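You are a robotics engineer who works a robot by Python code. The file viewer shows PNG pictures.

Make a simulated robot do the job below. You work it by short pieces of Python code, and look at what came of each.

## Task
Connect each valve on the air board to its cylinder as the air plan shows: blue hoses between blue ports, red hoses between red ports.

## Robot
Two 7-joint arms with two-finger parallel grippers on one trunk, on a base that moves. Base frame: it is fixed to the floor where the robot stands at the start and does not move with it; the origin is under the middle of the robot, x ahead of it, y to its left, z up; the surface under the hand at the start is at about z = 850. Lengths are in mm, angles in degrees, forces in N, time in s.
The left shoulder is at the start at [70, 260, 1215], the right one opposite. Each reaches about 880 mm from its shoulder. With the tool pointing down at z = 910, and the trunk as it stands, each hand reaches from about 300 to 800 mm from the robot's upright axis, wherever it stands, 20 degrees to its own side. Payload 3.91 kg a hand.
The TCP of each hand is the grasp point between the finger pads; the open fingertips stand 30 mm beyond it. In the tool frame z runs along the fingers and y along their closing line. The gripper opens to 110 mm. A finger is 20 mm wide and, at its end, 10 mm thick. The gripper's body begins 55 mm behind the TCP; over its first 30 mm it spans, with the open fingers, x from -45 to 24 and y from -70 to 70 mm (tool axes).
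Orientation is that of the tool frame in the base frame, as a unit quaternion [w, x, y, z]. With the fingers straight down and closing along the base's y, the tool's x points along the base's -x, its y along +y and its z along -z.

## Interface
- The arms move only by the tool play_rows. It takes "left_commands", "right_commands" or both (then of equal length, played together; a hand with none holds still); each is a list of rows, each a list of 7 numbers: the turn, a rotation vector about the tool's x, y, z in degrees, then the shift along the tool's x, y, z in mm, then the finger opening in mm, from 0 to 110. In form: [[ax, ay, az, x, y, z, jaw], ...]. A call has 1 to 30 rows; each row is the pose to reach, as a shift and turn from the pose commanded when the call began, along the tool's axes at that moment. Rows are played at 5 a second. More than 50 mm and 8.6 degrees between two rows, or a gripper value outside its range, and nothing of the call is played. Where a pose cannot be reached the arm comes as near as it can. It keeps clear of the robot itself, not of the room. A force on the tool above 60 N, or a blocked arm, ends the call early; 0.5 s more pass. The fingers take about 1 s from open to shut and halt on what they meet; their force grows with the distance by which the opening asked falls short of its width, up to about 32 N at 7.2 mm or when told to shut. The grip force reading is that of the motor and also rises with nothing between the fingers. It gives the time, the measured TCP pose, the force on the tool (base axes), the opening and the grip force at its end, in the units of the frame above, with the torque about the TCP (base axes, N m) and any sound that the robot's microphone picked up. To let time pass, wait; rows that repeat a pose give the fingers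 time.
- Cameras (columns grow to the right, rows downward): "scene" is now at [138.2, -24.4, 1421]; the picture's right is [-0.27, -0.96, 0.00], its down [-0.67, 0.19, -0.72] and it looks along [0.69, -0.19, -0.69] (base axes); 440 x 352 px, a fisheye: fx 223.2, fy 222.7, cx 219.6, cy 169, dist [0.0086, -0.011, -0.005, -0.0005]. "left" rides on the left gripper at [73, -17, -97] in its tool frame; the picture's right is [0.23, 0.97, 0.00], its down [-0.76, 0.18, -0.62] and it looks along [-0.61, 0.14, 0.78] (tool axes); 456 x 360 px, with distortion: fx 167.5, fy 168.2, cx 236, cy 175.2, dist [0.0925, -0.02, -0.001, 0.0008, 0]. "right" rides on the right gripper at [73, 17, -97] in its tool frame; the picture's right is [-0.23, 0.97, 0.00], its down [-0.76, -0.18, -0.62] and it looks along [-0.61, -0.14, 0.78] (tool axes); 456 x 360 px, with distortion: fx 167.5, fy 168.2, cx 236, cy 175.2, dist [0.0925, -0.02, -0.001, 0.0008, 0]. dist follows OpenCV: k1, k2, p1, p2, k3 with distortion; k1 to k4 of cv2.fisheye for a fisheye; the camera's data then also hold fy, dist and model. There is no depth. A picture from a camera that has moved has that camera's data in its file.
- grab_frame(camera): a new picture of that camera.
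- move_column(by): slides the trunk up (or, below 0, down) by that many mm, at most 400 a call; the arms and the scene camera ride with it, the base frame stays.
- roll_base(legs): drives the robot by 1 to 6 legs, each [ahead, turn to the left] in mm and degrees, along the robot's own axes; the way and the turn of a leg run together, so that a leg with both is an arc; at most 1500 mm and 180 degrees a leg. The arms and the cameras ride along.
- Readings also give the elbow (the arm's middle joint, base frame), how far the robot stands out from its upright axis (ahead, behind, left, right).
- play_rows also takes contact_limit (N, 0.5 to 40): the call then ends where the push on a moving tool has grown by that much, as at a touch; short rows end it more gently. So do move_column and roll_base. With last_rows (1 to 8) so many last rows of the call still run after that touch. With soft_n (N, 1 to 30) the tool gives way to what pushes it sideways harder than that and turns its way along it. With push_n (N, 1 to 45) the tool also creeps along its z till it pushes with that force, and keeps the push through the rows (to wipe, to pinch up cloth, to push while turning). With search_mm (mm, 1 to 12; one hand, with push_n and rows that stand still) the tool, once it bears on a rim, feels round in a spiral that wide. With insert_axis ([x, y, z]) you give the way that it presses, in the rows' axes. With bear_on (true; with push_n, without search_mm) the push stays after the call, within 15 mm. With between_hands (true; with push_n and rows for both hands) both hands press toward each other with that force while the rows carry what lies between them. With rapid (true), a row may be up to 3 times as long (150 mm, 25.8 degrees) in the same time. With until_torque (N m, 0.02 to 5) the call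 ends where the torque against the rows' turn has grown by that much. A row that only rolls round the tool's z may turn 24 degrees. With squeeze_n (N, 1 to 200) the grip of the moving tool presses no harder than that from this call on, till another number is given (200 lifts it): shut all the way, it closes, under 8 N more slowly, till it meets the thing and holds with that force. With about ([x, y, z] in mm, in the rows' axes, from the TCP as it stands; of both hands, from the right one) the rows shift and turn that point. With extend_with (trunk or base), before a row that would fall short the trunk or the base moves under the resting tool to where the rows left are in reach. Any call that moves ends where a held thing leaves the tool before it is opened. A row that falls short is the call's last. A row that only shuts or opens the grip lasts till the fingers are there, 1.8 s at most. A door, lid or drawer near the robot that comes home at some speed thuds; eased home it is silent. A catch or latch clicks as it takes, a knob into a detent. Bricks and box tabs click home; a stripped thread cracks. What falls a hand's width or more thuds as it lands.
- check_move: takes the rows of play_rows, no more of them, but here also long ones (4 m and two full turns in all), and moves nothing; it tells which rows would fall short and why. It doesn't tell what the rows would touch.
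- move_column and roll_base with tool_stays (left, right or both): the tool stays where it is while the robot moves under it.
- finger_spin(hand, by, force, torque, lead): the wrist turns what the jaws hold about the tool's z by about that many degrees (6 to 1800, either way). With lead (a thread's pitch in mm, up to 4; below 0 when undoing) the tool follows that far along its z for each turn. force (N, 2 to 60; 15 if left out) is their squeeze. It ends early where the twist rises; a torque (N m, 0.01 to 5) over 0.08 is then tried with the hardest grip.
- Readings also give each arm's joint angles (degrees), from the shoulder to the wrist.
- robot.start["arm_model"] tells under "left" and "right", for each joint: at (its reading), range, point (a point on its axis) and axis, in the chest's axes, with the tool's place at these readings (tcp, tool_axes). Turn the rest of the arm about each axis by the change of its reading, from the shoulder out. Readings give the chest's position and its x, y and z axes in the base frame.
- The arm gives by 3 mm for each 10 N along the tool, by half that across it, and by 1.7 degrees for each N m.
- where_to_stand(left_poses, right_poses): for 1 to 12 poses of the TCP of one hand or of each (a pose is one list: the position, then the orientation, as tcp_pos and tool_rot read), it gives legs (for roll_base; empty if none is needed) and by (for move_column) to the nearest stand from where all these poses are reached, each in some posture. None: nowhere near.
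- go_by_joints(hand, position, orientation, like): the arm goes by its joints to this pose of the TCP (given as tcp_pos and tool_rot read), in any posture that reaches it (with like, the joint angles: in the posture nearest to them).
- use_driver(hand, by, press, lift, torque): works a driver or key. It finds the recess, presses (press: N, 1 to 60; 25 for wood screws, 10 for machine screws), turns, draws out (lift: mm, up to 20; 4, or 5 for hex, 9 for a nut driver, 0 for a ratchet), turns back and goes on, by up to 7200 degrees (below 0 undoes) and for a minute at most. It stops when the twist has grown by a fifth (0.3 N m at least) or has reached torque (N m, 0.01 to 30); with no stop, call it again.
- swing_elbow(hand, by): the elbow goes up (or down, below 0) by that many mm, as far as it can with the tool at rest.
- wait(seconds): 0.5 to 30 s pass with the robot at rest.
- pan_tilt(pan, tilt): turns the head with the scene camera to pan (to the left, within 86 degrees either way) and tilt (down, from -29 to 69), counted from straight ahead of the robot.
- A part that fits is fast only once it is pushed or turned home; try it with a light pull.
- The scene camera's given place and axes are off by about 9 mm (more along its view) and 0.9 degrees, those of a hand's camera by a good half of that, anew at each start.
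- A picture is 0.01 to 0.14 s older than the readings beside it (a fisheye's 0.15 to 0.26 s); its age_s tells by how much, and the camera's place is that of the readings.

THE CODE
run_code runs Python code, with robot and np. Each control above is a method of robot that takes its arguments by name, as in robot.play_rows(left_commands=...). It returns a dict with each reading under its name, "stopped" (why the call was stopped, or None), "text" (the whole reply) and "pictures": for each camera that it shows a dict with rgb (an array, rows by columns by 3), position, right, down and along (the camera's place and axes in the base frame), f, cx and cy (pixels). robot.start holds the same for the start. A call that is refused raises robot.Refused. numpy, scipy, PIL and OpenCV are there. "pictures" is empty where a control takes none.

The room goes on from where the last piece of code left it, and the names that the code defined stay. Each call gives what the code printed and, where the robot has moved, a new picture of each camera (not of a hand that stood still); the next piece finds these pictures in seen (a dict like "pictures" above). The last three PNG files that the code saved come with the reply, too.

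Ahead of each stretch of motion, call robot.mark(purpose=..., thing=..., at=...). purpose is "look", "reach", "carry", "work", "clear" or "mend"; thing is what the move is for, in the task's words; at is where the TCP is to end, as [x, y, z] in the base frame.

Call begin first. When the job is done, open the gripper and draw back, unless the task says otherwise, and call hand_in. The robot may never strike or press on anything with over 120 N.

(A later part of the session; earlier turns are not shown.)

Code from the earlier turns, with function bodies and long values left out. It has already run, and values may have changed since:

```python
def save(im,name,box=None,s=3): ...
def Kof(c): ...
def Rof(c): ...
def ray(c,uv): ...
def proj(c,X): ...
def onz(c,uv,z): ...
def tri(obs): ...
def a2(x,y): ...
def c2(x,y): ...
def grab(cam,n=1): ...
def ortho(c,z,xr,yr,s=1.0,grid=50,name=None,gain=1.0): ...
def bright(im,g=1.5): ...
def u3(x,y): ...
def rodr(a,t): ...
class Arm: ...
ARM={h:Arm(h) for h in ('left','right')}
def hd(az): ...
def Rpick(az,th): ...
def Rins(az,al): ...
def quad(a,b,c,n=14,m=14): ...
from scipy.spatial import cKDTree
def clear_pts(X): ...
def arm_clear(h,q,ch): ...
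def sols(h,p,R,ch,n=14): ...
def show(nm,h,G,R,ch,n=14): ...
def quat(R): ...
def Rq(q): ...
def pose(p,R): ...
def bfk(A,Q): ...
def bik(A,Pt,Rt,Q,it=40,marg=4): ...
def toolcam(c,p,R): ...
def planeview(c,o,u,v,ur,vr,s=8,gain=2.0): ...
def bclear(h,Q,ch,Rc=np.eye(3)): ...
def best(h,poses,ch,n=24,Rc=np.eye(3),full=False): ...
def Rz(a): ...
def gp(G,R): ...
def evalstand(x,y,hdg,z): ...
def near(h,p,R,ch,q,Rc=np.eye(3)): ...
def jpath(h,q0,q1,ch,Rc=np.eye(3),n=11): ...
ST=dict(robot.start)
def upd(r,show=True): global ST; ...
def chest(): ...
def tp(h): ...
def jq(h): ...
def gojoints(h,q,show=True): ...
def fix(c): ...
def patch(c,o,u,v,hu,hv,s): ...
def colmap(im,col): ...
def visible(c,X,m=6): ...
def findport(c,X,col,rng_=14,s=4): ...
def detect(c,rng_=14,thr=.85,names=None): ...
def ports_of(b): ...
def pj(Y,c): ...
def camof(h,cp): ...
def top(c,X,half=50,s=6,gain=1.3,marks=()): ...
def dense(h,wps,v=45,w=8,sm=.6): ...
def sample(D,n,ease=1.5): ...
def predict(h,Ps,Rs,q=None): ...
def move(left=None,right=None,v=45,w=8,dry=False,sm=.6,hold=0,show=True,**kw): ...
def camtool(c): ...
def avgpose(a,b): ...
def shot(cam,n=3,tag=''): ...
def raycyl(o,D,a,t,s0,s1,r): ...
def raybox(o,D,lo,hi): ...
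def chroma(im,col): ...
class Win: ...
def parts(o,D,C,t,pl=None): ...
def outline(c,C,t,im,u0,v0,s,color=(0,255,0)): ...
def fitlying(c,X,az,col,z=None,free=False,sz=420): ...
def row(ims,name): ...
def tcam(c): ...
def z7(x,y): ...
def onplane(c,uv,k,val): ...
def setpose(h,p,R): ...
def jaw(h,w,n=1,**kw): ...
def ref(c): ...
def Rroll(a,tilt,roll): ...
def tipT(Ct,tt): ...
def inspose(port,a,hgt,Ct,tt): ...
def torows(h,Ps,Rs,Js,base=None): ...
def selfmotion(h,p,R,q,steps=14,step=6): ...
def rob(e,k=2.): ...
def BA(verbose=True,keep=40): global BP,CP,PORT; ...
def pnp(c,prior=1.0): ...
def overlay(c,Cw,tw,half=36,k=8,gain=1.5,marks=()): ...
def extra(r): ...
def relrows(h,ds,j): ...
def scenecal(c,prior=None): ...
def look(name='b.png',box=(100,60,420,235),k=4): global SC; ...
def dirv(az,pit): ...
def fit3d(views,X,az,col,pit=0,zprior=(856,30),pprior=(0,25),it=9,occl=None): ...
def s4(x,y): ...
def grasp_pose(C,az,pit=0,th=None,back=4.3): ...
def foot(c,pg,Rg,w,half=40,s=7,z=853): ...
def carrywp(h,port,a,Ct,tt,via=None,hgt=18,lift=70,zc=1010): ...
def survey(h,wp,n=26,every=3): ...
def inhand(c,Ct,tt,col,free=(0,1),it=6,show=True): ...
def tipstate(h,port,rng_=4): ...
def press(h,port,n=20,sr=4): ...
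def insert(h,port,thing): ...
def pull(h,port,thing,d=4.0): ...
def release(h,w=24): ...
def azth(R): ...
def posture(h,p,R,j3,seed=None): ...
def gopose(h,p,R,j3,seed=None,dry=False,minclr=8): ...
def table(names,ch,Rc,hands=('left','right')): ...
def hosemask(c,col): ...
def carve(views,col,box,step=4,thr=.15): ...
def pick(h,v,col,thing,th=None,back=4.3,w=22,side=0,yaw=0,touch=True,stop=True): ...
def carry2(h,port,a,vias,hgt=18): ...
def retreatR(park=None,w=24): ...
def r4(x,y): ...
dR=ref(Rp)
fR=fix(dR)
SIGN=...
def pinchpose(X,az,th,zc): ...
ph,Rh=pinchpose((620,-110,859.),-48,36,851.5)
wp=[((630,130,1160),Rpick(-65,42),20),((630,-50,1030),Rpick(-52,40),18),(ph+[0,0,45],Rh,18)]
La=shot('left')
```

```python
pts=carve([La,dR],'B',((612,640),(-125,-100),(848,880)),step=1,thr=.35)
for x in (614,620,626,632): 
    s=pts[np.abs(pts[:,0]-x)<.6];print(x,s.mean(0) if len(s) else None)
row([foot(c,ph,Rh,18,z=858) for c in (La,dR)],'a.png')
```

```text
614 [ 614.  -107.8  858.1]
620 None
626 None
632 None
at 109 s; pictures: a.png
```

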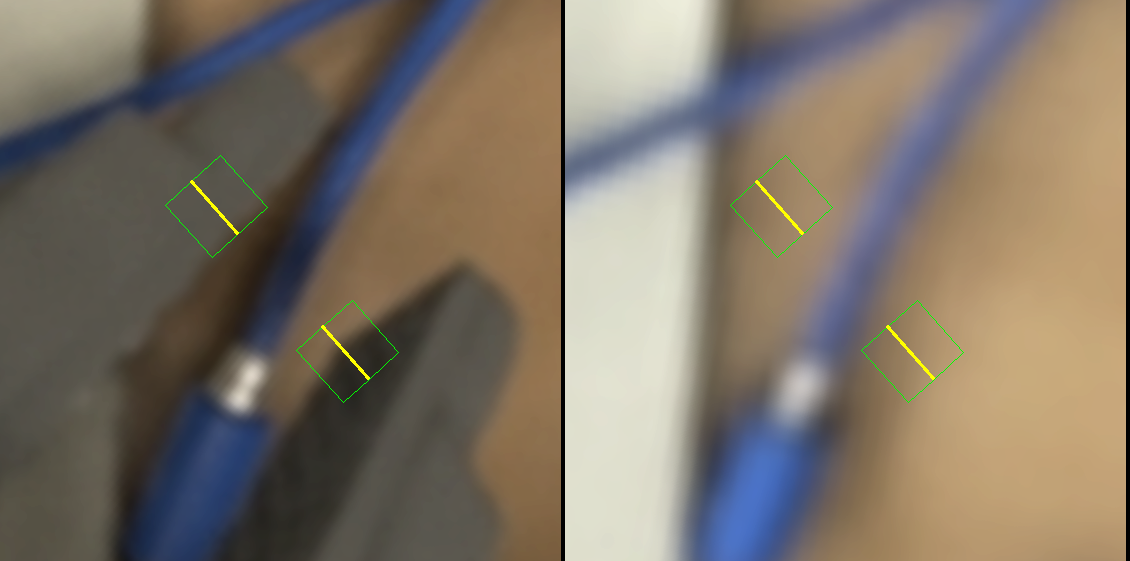

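```python
ph,Rh=pinchpose((622,-111,858.5),-48,36,851.5)
setpose('left',*La['tp'])
r=move(left=[(ph+[0,0,22],Rh,18),(ph+[0,0,10],Rh,18)],v=18,sm=.3)
c=shot('left');setpose('left',*c['tp'])
r=move(left=[(ph+[0,0,5],Rh,18),(ph,Rh,18)],v=4,sm=.3,contact_limit=3)
jaw('left',1.5)
c=shot('left');save(bright(c['rgb'],1.4),'a.png',(140,60,330,220),5)
pl_,Rl=pinchpose((728,-14,856.),-92,40,851.5)
p,R=tp('left')
wp=[(p+[3,-3,30],R,1.5),((690,-75,935),Rpick(-75,38),1.5),(pl_+[0,0,25],Rl,1.5),(pl_+[0,0,12],Rl,1.5)]
move(left=wp,dry=True)
```

```text
left [ 613.1 -105.   893.4] err [-0.3 -3.5  1.3] [ 0.  -0.  -0.3] q [  38.   10.  -88.  100.  -31.  -54. -111.] elb [ 478.  272. 1087.] clr [ 57. 239. 112.  38. 294.] F [0.1, 0.5, 0.5] w 18.7 0.1
t 110.3 stopped None chest z 1385.5 {"left joints allow a turn about the tool's z of": [110.0, -150.0]}
left [ 614.8 -102.8  881.6] err [ 1.4 -1.3 -0.5] [-0.2 -0.  -0.2] q [  38.   11.  -89.   98.  -27.  -52. -114.] elb [ 475.  273. 1087.] clr [ 60. 236. 114.  26. 293.] F [-0.6, -0.7, 0.3] w 18.7 0.1
t 111.9 stopped None chest z 1385.5 {"left joints allow a turn about the tool's z of": [110.0, -150.0]}
left jaw 3.9 31.7 F [-0.7, -1.1, 0.3] None
pred left 8 rows ok True minclr [ 62. 199. 116.  40. 145.] q [  57.   12.  -87.   66.  -50.    7. -150.] elb [ 555.  301. 1183.] jmarg [105.  34.  60.  44.  34.  63.  22.]
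every row is in reach
at 113 s; pictures: scene, left, a.png
```

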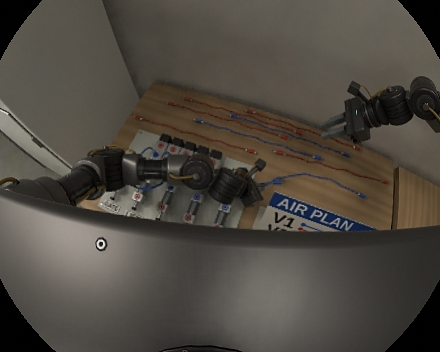

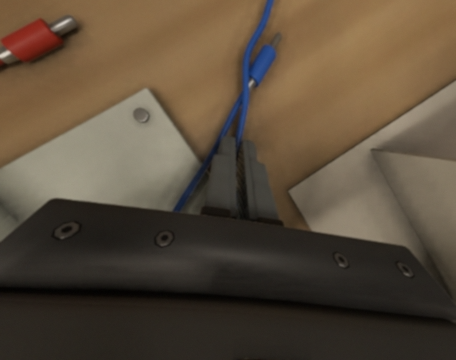

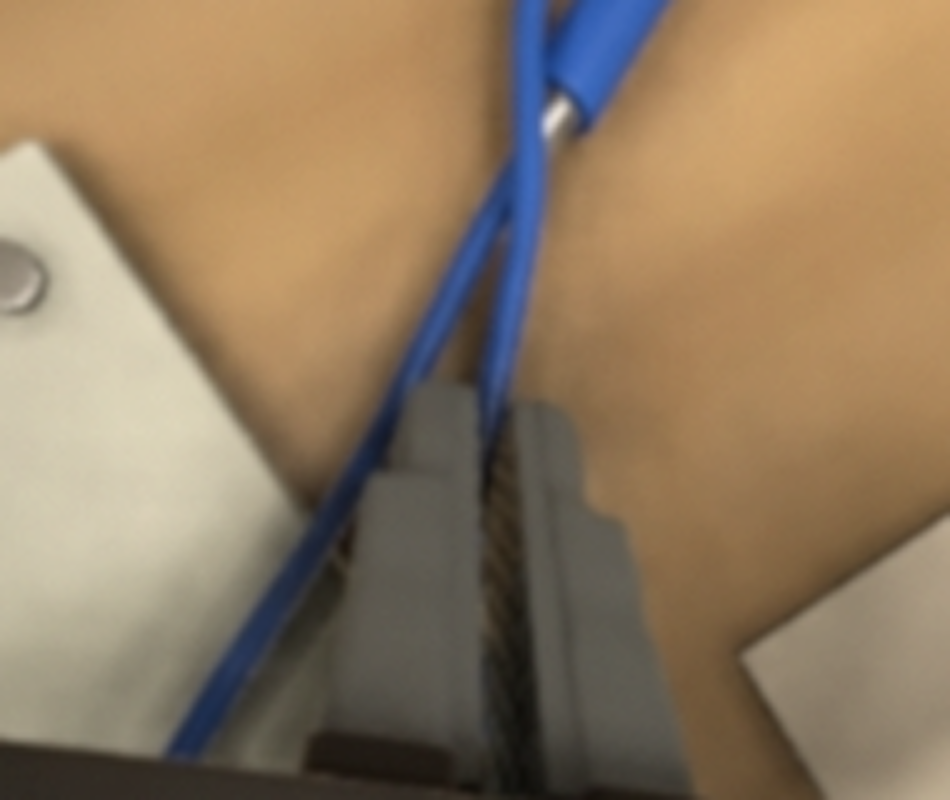

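```python
pl_,Rl=pinchpose((728,-18,856.),-92,27,851.5)
wp=[(p+[3,-3,32],R,1.5),((690,-85,935),Rpick(-75,32),1.5),(pl_+[0,0,30],Rl,1.5),(pl_+[0,0,16],Rl,1.5)]
move(left=wp,dry=True)
robot.mark(purpose='mend',thing='third blue hose, laid aside',at=list(pl_))
r=move(left=wp,v=32)
La=shot('left');detect(La,4);save(bright(La['rgb'],1.3),'a.png',(100,0,400,220),4);look()
Rq_=shot('right');save(bright(Rq_['rgb'],1.3),'c.png',(120,0,330,160),6)
```

```text
pred left 8 rows ok True minclr [ 61. 229. 115.  41. 144.] q [  60.    7.  -86.   67.  -59.   -6. -143.] elb [ 573.  271. 1196.] jmarg [105.  30.  60.  44.  25.  62.  29.]
every row is in reach
left [727.3  -9.9 898.4] err [-1.   0.2 -0.8] [0.1 0.  0.3] q [  60.    8.  -88.   69.  -58.   -6. -142.] elb [ 571.  274. 1196.] clr [187. 231. 161. 138. 146.] F [1.2, 0.4, -0.3] w 3.9 31.7
t 115.0 stopped None chest z 1385.5 {"left joints allow a turn about the tool's z of": [70.0, -340.0]}
at 115 s; pictures: scene, left, a.png, b.png, c.png
```

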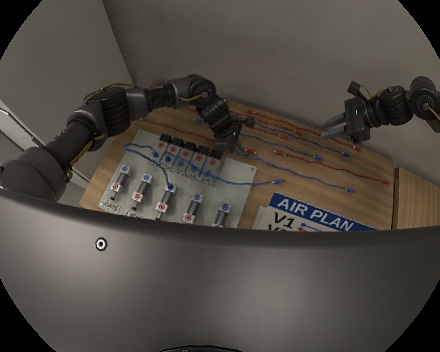

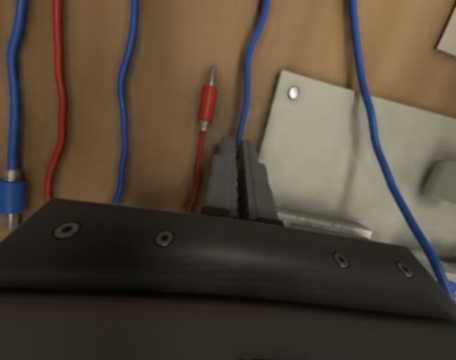

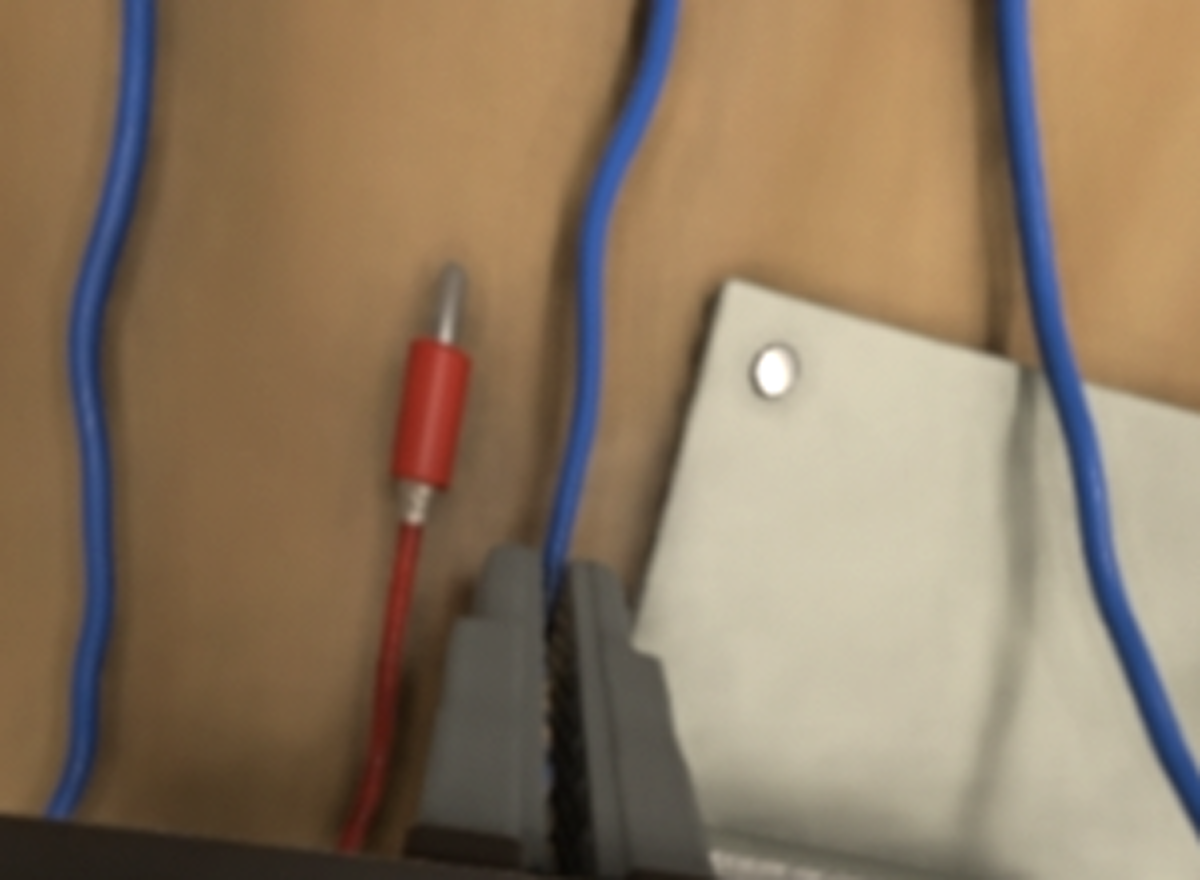

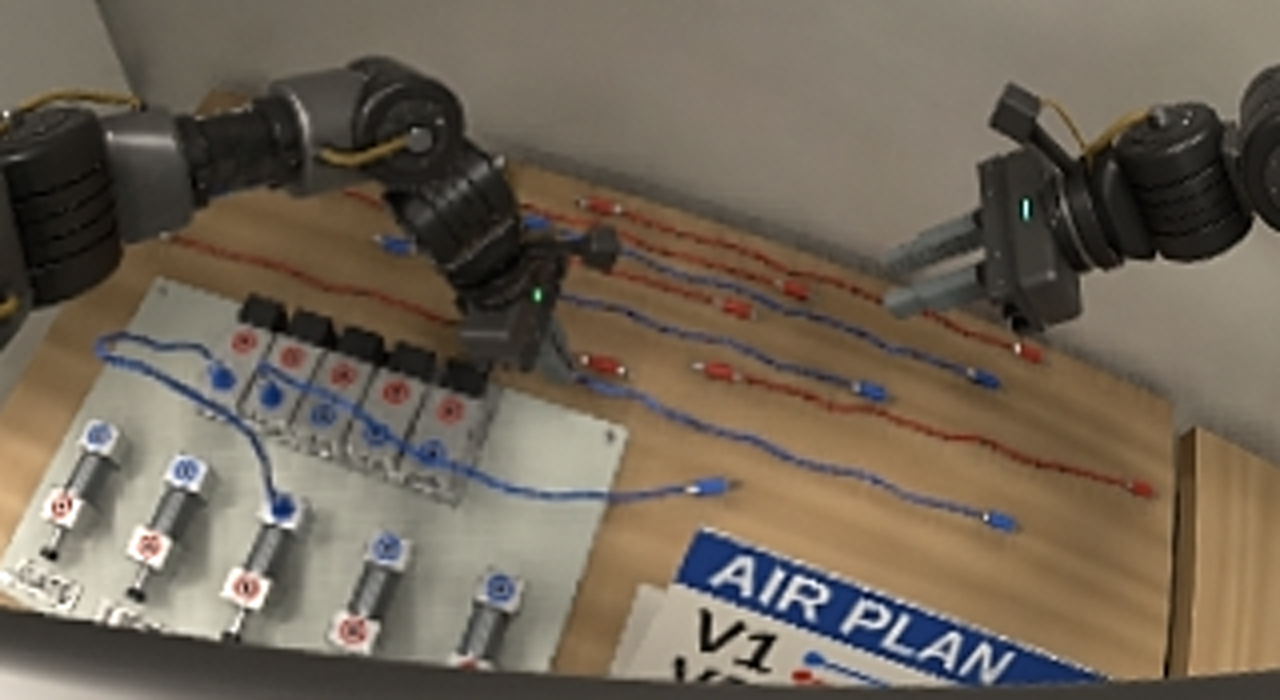

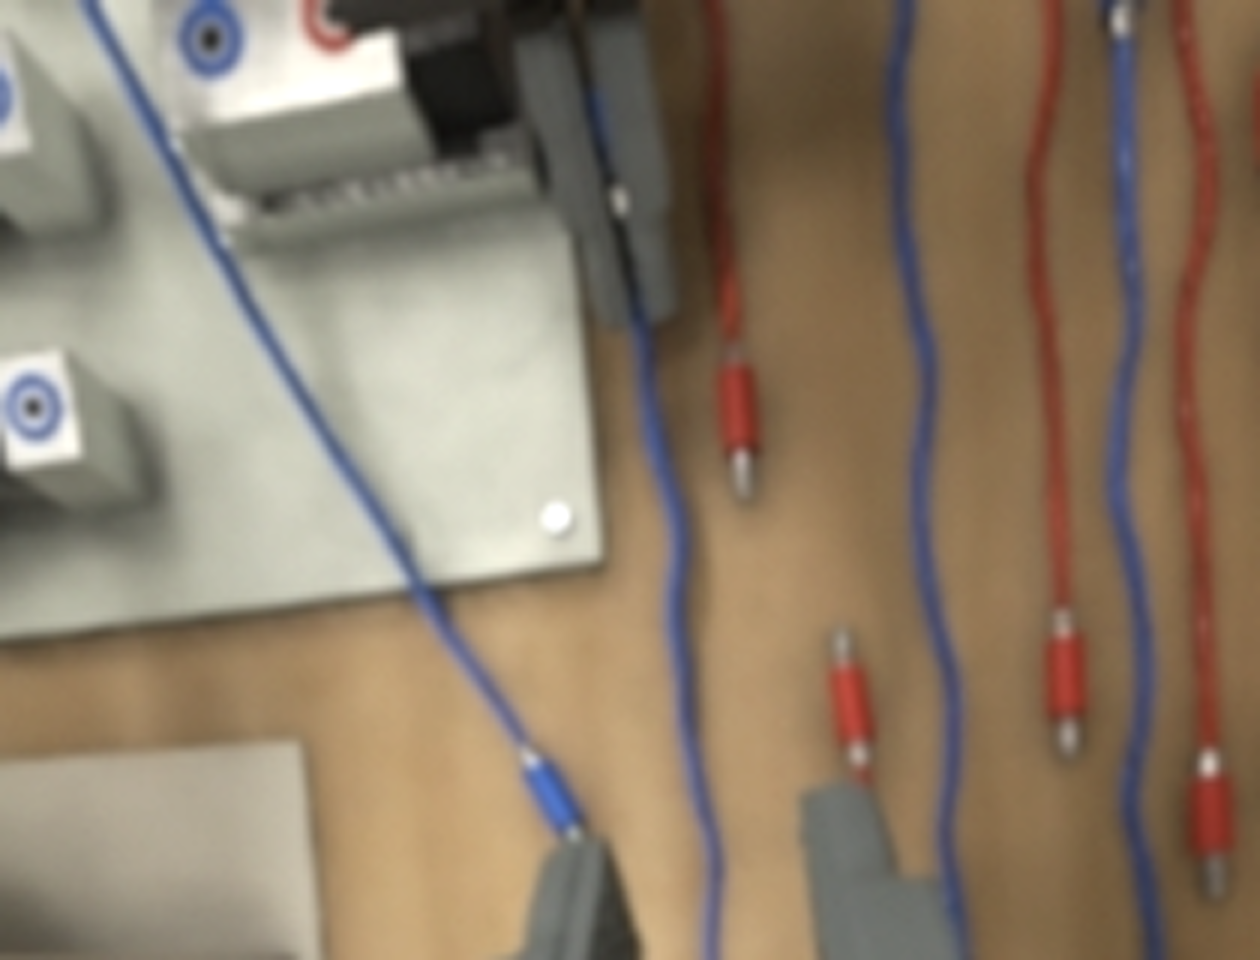

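```python
dR=ref(Rq_) if 'det' in Rq_ else (detect(Rq_,4),ref(Rq_))[1]
X4=onz(SC,s4(712,486),856);v,ims=fit3d([dR,SC],X4,-65,'B',zprior=(856.5,2),pprior=(0,4))
pg,Rg=grasp_pose(v[:3],v[3],v[4])
p,R=tp('left')
r=move(left=[(p+[1,0,-13],R,1.5)],v=6,contact_limit=3)
jaw('left',18);p,R=tp('left')
wp=[(p+[0,0,35],R,22),(pg+[5,25,65],Rg,28),(pg+[0,0,40],Rg,28)]
robot.mark(purpose='reach',thing='second blue hose, free end',at=list(pg))
r=move(left=wp,v=35)
La=shot('left');detect(La,4);v,ims=fit3d([ref(La),dR,SC],v[:3],v[3],'B',zprior=(856.5,1.5),pprior=(0,4));row(ims,'a.png');look()
```

```text
plug [ 666.1 -170.8  856.2  -68.7    0.2] sd [0.2 0.3 0.6 1.1 2.5] fit [0.112, 0.041]
left [728.1  -9.5 886.8] err [-0.2  0.4  1.4] [-0.1 -0.2 -0.4] q [  59.    7.  -88.   66.  -57.   -5. -144.] elb [ 573.  270. 1193.] clr [186. 236. 158. 130. 145.] F [-0.3, 0.4, 0.3] w 3.9 31.9
t 116.2 stopped None chest z 1385.5 {"left joints allow a turn about the tool's z of": [60.0, -350.0]}
left jaw 18.0 0.1 F [-0.4, 0.5, 0.1] None
left [ 658.1 -149.7  914.2] err [ 0.2 -0.  -1.8] [ 0.1 -0.  -0. ] q [  37.    9.  -80.   89.  -27.  -24. -138.] elb [ 480.  264. 1088.] clr [ 50. 248. 107.  21. 237.] F [-0.6, 0.2, -0.3] w 28.1 0.1
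t 119.1 stopped None chest z 1384.4 {"left joints allow a turn about the tool's z of": [80.0, -170.0]}
plug [ 665.6 -170.6  856.5  -68.4   -0.7] sd [0.1 0.1 0.4 0.3 1.3] fit [0.071, 0.117, 0.043]
at 119 s; pictures: scene, left, a.png, b.png
```

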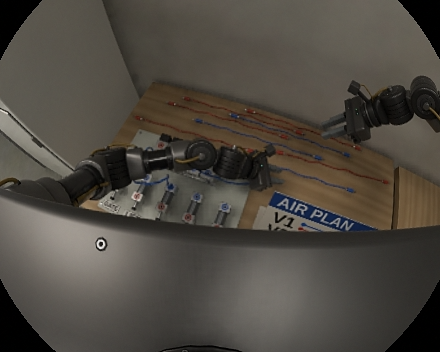

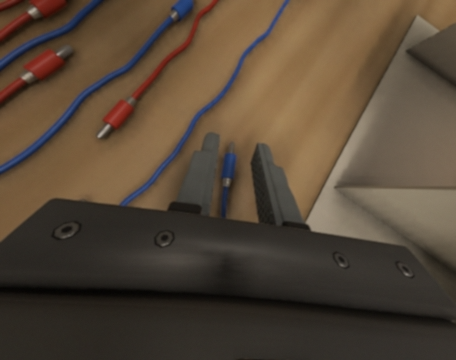

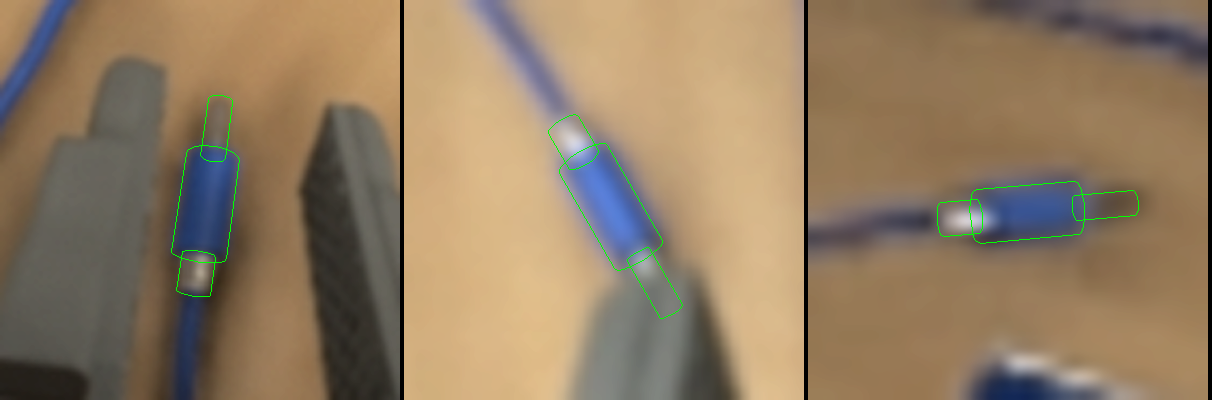

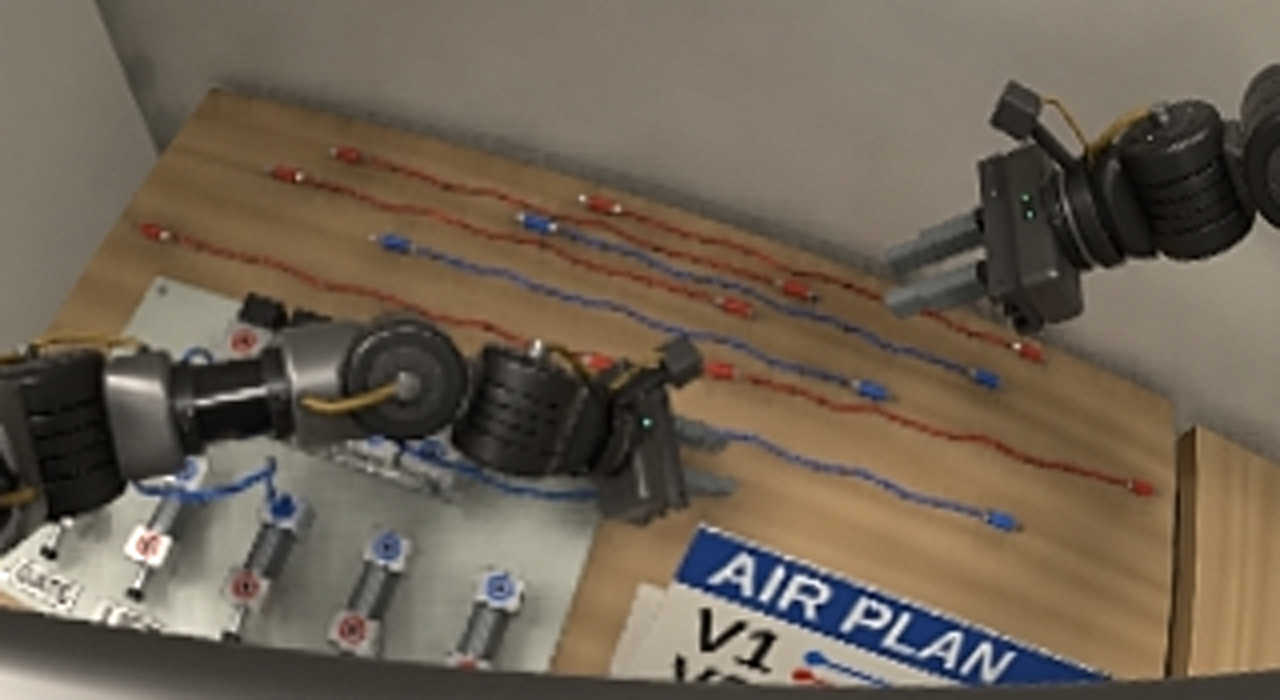

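```python
pg,Rg=grasp_pose(v[:3],v[3],v[4],th=51)
ch,Rc=chest()
for q in selfmotion('left',*tp('left'),jq('left'))[14::2]:
    Q,ok,c,e=predict('left',[pg],[Rg],q);t_,R_,ps,_=ARM['left'].fk(Q[0]);print(q.round(),bclear('left',q[None],ch,Rc)[1][0].round(),'at grasp',c[0].round(),'j5 at',(Rc@ps[4]+ch).round())
```

```text
[  45.   10.  -92.   89.  -19.  -22. -130.] [ 508.  272. 1114.] at grasp [ 49. 252. 114. -13. 239.] j5 at [ 596.   57. 1029.]
[  49.    9. -100.   89.  -14.  -21. -125.] [ 528.  272. 1135.] at grasp [ 49. 250. 124. -13. 239.] j5 at [ 597.   56. 1031.]
[  54.    8. -108.   90.   -9.  -20. -120.] [ 547.  269. 1156.] at grasp [ 49. 253. 131. -13. 239.] j5 at [ 598.   55. 1034.]
[  59.    6. -115.   90.   -3.  -19. -114.] [ 564.  262. 1178.] at grasp [ 49. 259. 137. -13. 239.] j5 at [ 599.   54. 1035.]
[  63.    3. -123.   90.    2.  -19. -109.] [ 580.  251. 1199.] at grasp [ 49. 269. 140. -13. 239.] j5 at [ 600.   53. 1037.]
[  67.    0. -131.   90.    8.  -20. -104.] [ 594.  236. 1221.] at grasp [ 49. 282. 142. -13. 239.] j5 at [ 602.   52. 1039.]
at 119 s; pictures: none, as the robot has not moved
```

```python
robot.mark(purpose='reach',thing='second blue hose, free end',at=list(pg))
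r=upd(robot.swing_elbow(hand='left',by=120))
c=shot('left');setpose('left',*c['tp'])
c=pick('left',v,'B','second blue hose, free end',th=51)
for a in (-165,180):
    wp=carry2('left','SLIDEB',a,[(660,-110,970,.25,30),(620,-40,1010,.7,100),(560,30,1010,1,155)])
    print(a);move(left=wp,dry=True)
```

```text
left [ 660.4 -150.3  915.2] q [  63.    3. -123.   90.    2.  -20. -109.] elb [ 578.  252. 1199.] F [0.7, -0.1, 0.1] w 28.1 0.1
right [ 745.1 -250.  1110.3] q [  72.   63.  -76.  118.  -61.    7. -116.] elb [ 619. -600. 1329.] F [0.1, -0.6, 0.2] w 26.0 0.2
t 120.6 stopped None chest [240.5, -83.7, 1383.6] [239.9, -84.1, 12.0]
before descent, off by [-1.1  1.   0. ]
down, off by [ 0.5 -0.7  0.2] no touch
left jaw 11.5 32.0 F [-0.7, 1.5, 3.8] None
depth off nominal 0.2
in hand: along -0.2 side 0.2 fit 0.08
held [-2.7  0.2 28.9] alpha 38.0 finger corner to sleeve end 3.4
-165
pred left 19 rows ok True minclr [ 50. 205. 147.   5. 187.] q [  80.    9. -118.   94.  -62.   26.   -3.] elb [ 608.  296. 1304.] jmarg [84. 25. 23. 47. 22. 84. 65.]
every row is in reach
180
pred left 19 rows ok True minclr [ 50. 230. 147.   5. 182.] q [  82.    1. -124.   91.  -65.   29.  -14.] elb [ 623.  244. 1318.] jmarg [81. 20. 23. 50. 19. 77. 65.]
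every row is in reach
at 124 s; pictures: scene, left, a.png
```

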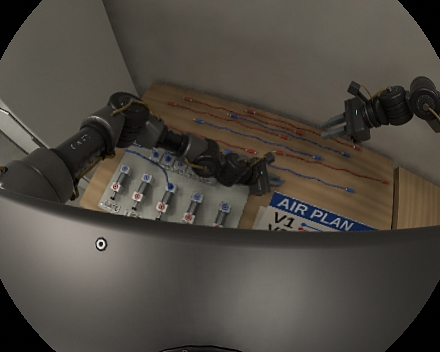

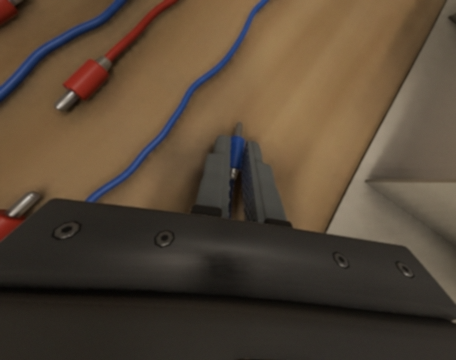

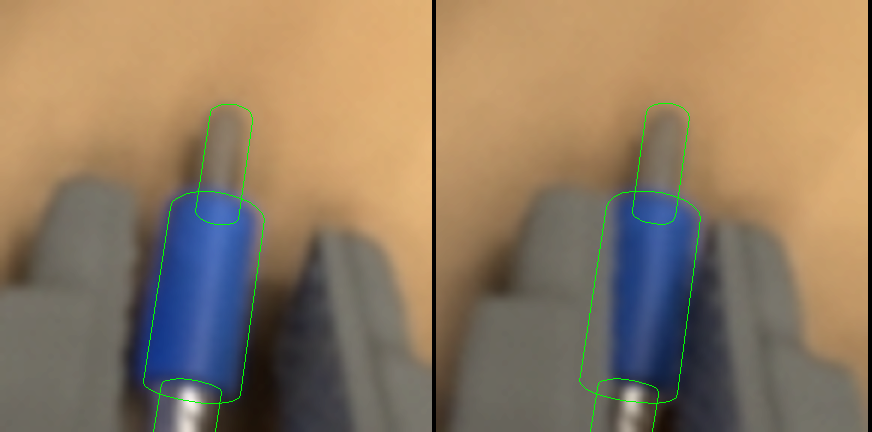

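```python
wp=carry2('left','SLIDEB',-175,[(660,-110,970,.25,30),(620,-40,1010,.7,100),(560,30,1010,1,155)])
robot.mark(purpose='carry',thing='second blue hose to SLIDE',at=list(wp[-1][0]))
r=move(left=wp,v=40)
look('b.png',(90,80,290,225),6);e,im,c=tipstate('left','SLIDEB',6);row([im],'a.png')
```

```text
left [545.8  68.5 957.5] err [-0.5 -0.1 -3. ] [0.3 0.2 0. ] q [  81.    4. -122.   92.  -65.   28.  -10.] elb [ 619.  261. 1306.] clr [149. 243. 183.  96. 224.] F [-0.6, -1.0, 0.4] w 11.5 32.2
t 127.8 stopped None chest z 1382.2 {"left joints allow a turn about the tool's z of": [170.0, -180.0]}
tip-port [ 0.9 -1.2 15.2] tilt [-0.0, 0.0] marks ['CLAMPR', 'SLIDEB', 'JETB']
at 128 s; pictures: scene, left, b.png, a.png
```

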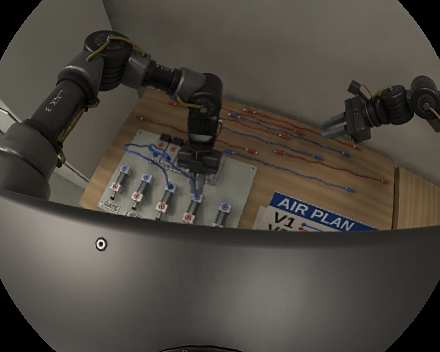

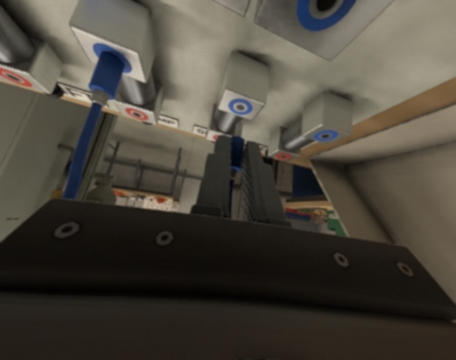

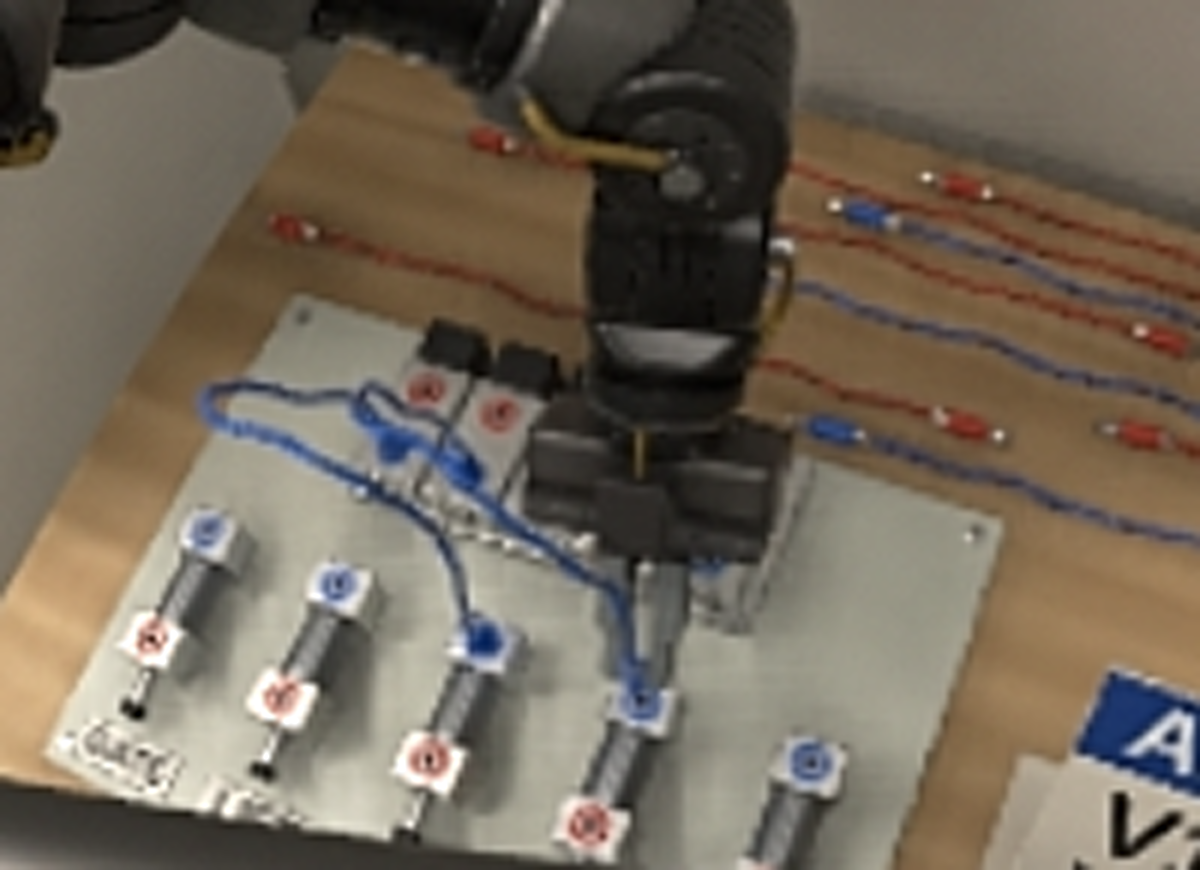

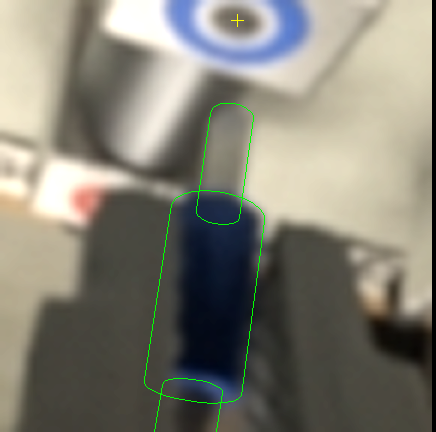

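```python
r,e=insert('left','SLIDEB','second blue hose into SLIDE')
if r.get('heard')=='snap' or e[2]<-13: r,e,im=pull('left','SLIDEB','second blue hose in SLIDE')
```

```text
tip-port [ 1.  -1.2 15.2] tilt [-0.0, 0.0] marks ['CLAMPR', 'SLIDEB', 'JETB']
tip-port [0.1 0.7 4.2] tilt [-0.0, 0.0] marks ['SLIDEB', 'V5B', 'JETB']
{'left_mean force': [0.51, -0.3, 6.29], 'right_mean force': [0.1, -0.07, 0.05], 'the left tool went since the first touch': [1.8, -0.1, -10.8], 'heard': 'snap'} | stopped in row 3 (left hand): it sank and bears again, or is held from two sides; the commanded pose is now the measured one 133.7 [-2.3, -0.3, 1.0] 11.5
tip-port [ -1.   -0.2 -15. ] tilt [-0.06, -0.0] marks ['V5B']
pull [-1.05, -0.24, -9.29] [-1.0, -0.5, -9.3] None None
tip-port [ -0.8  -0.  -13.4] tilt [-0.05, -0.0] marks ['V5B']
at 135 s; pictures: scene, left, a.png
```

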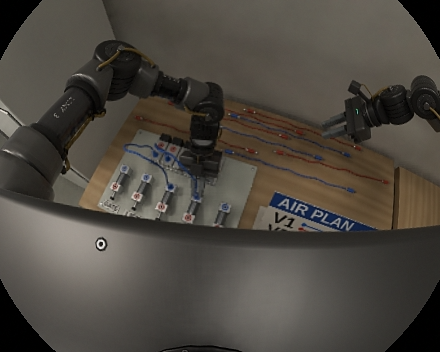

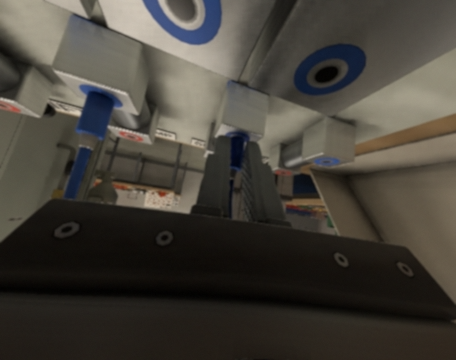

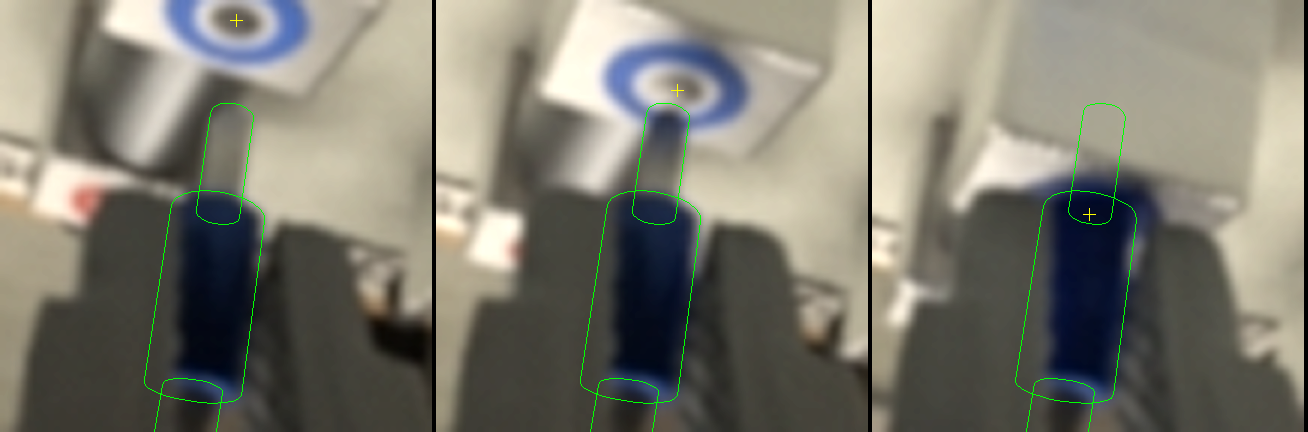

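```python
PARKL=(np.array([690,290,1185.]),Rpick(-95,38))
p,R=tp('left');a,al=azth(R);a=a if a<0 else a-360
wp=[(p-R[:,2]*40,R,24),(p-R[:,2]*80+[20,-8,10],Rroll(a,al,-170),24),((680,80,1140),Rroll(-140,38,-95),26),((695,170,1180),Rroll(-112,38,-40),28),(PARKL[0],PARKL[1],30)]
move(left=wp,dry=True)
robot.mark(purpose='clear',thing='second blue hose in SLIDE',at=list(PARKL[0]))
release('left');r=move(left=wp)
look();Lp=shot('left');print(len(detect(Lp,5)));save(bright(Lp['rgb'],1.4),'c.png',(60,0,400,220),4)
v,ims=fit3d([SC,ref(Lp)],np.array([730,25,856.]),88,'B',zprior=(856,.5),pprior=(0,1));row(ims,'a.png')
```

```text
pred left 19 rows ok True minclr [167.  25. 175.  78. 141.] q [ 117.   46. -133.   97.  -38.   46. -135.] elb [ 458.  488. 1489.] jmarg [53. 21. 14. 46. 17. 66. 37.]
every row is in reach
open 24.3 [0.8, -0.5, 0.2]
left [ 688.8  290.7 1184.1] err [-1.2  0.7 -0.9] [0.2 0.2 0.1] q [ 113.   47. -126.   96.  -45.   45. -138.] elb [ 457.  497. 1473.] clr [408.  19. 276. 323. 200.] F [0.6, 0.2, 0.1] w 30.9 0.1
t 140.2 stopped None chest z 1383.0 {"left joints allow a turn about the tool's z of": [40.0, -320.0]}
12
plug [727.1  19.8 856.   90.8   0.1] sd [0.2 0.4 0.4 0.8 0.9] fit [0.05, 0.062]
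at 140 s; pictures: scene, left, b.png, c.png, a.png
```

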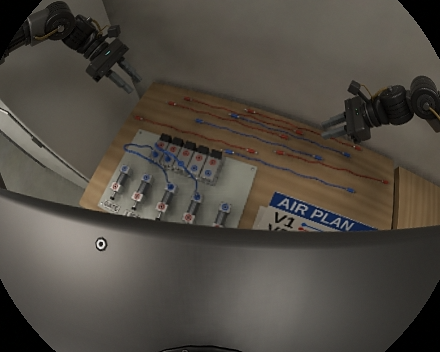

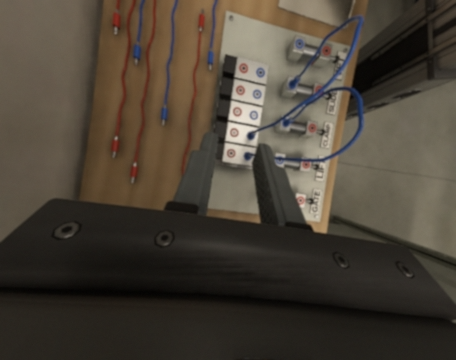

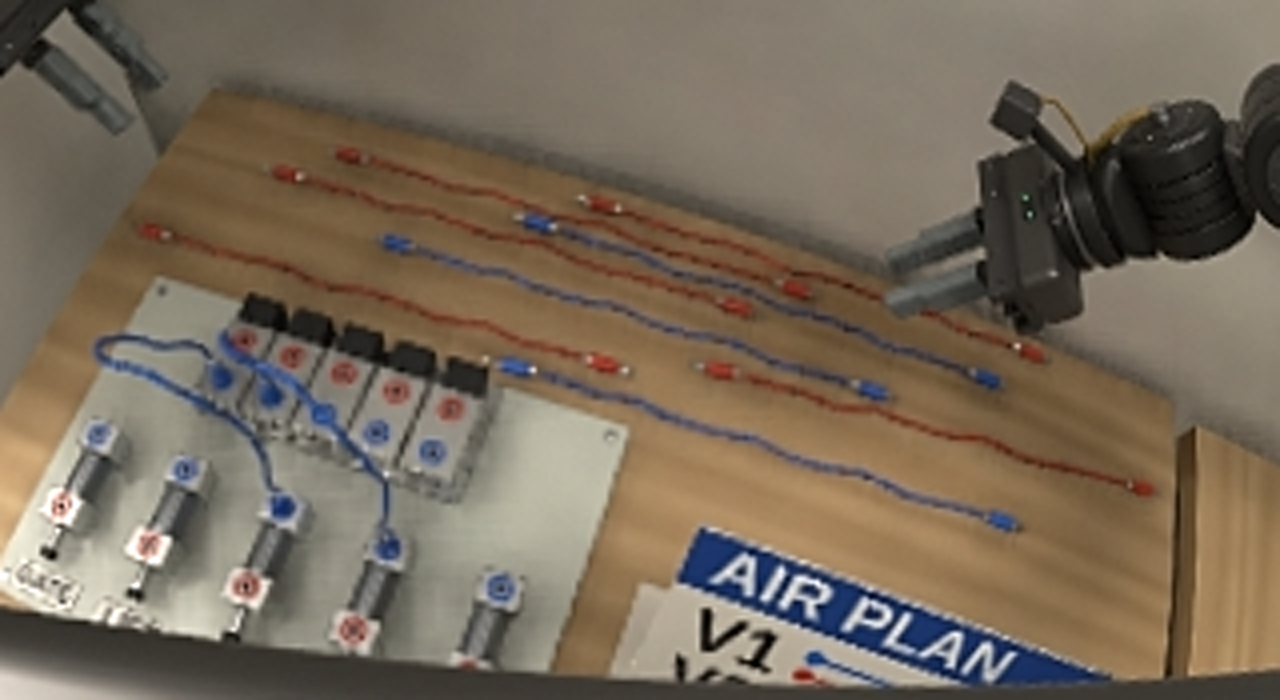

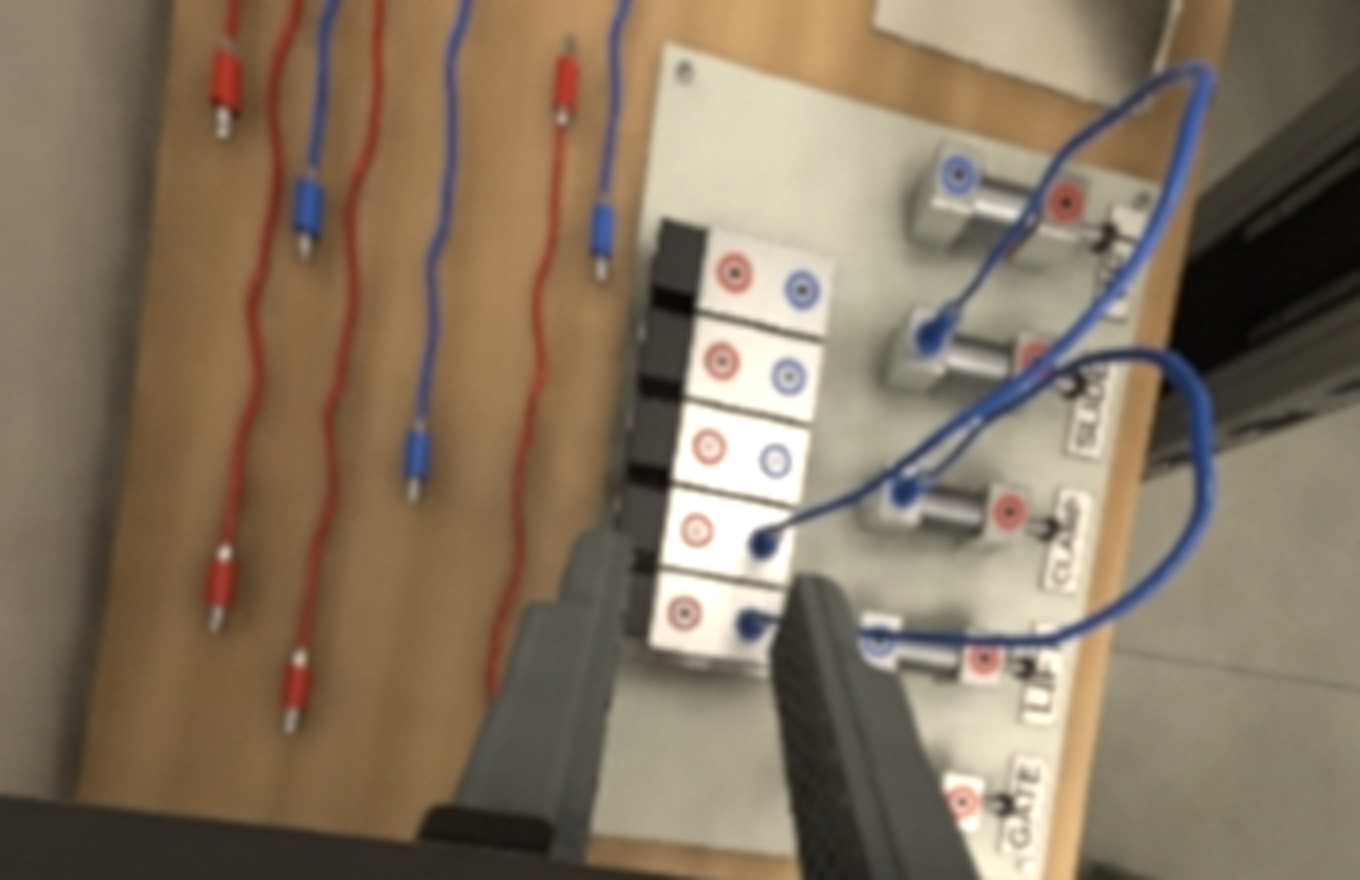

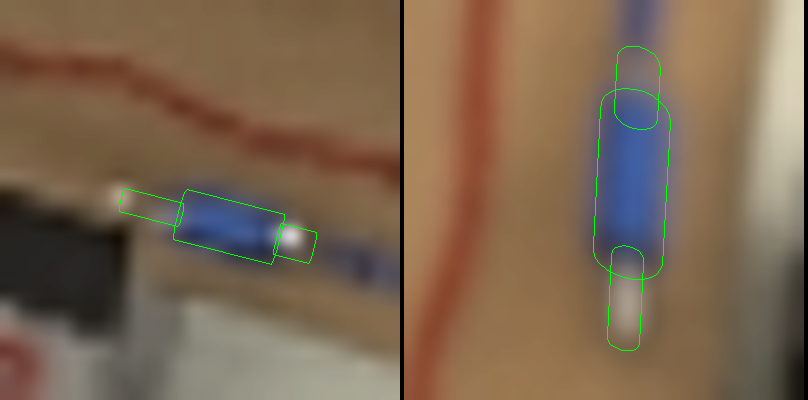

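```python
def approach(h,v,col,thing,j3,th=None,hgt=40,views=(),yaw=0,flat=True):
    pg,Rg=grasp_pose(v[:3],v[3]+yaw,v[4],th)
    robot.mark(purpose='reach',thing=thing,at=list(pg))
    gopose(h,pg+[0,0,hgt],Rg,j3)
    c=shot(h);detect(c,4);d=ref(c);setpose(h,*d['tp'])
    v,ims=fit3d([d]+list(views),v[:3],v[3],col,v[4],zprior=(856,.3) if flat else (857,3),pprior=(0,.5) if flat else (0,6))
    pg,Rg=grasp_pose(v[:3],v[3]+yaw,v[4],th);row(ims+[foot(d,pg,Rg,21,33,6)],'c.png');return v
v=approach('right',v,'B','third blue hose',-135)
```

```text
goto right [  74.   20. -136.   88.   14.    0. -108.] elb [ 719. -360. 1262.] minclr [ 84. 590. 215. 110. 106.] path [[747.0, -172.0, 1066.0], [743.0, -91.0, 1003.0], [733.0, -34.0, 946.0]]
right [728.4  -2.1 916.5] q [  73.   21. -133.   89.   11.   -0. -109.] elb [716.8, -367.4, 1257.2] F [-0.4, 0.1, 0.0] t 142.4 None None
plug [727.3  20.  856.   91.2   0. ] sd [0.1 0.2 0.3 0.4 0.5] fit [0.072]
at 142 s; pictures: scene, right, c.png
```

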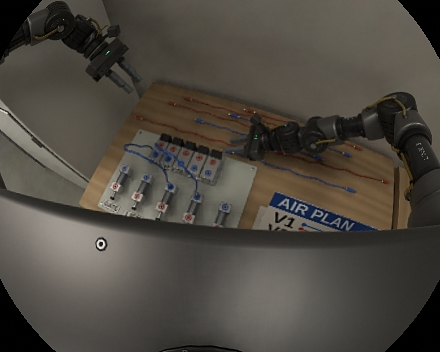

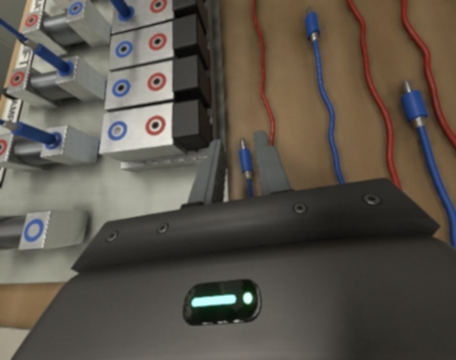

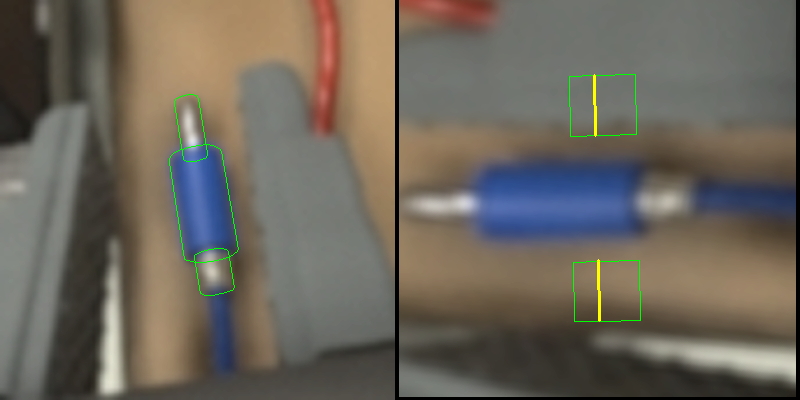

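```python
c=pick('right',v,'B','third blue hose',w=20,side=-1)
wp=carry2('right','V3B',125,[(745,110,975,.15,35),(745,200,990,.5,95),(690,170,1000,.9,150)])
move(right=wp,dry=True)
assert 10<ST['right_gripper_width']<12.5
robot.mark(purpose='carry',thing='third blue hose to V3',at=list(wp[-1][0]))
r=move(right=wp,v=38)
look();e,im,c=tipstate('right','V3B',6);row([im],'c.png')
```

```text
before descent, off by [-0.6  1.3  0.4]
down, off by [-0.3 -0.4  0.5] touch
right jaw 10.9 32.0 F [0.4, -0.5, 0.8] None
depth off nominal -0.5
in hand: along 0.1 side 0.1 fit 0.09
held [-1.7  0.1 31.1] alpha 37.1 finger corner to sleeve end 5.9
pred right 22 rows ok True minclr [ 82. 367. 140.  89.  91.] q [ 59.  -0. -79.  75. -64.  -6.  40.] elb [ 675. -224. 1193.] jmarg [98. 17. 24. 51. 20. 99. 58.]
every row is in reach
right [628.5 137.5 972.2] err [0.9 0.6 1.1] [-0.1 -0.3 -0. ] q [ 58.  -0. -79.  74. -64.  -6.  39.] elb [ 674. -223. 1197.] clr [ 85. 413. 139. 115. 170.] F [0.0, 0.1, 0.0] w 10.8 31.9
t 150.9 stopped None chest z 1387.3 {"right joints allow a turn about the tool's z of": [140.0, -250.0]}
tip-port [ 1.   0.4 18.7] tilt [0.0, -0.0] marks ['V1R', 'V2R', 'V3B', 'V3R', 'V4B', 'V4R']
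at 151 s; pictures: scene, right, a.png, b.png, c.png
```

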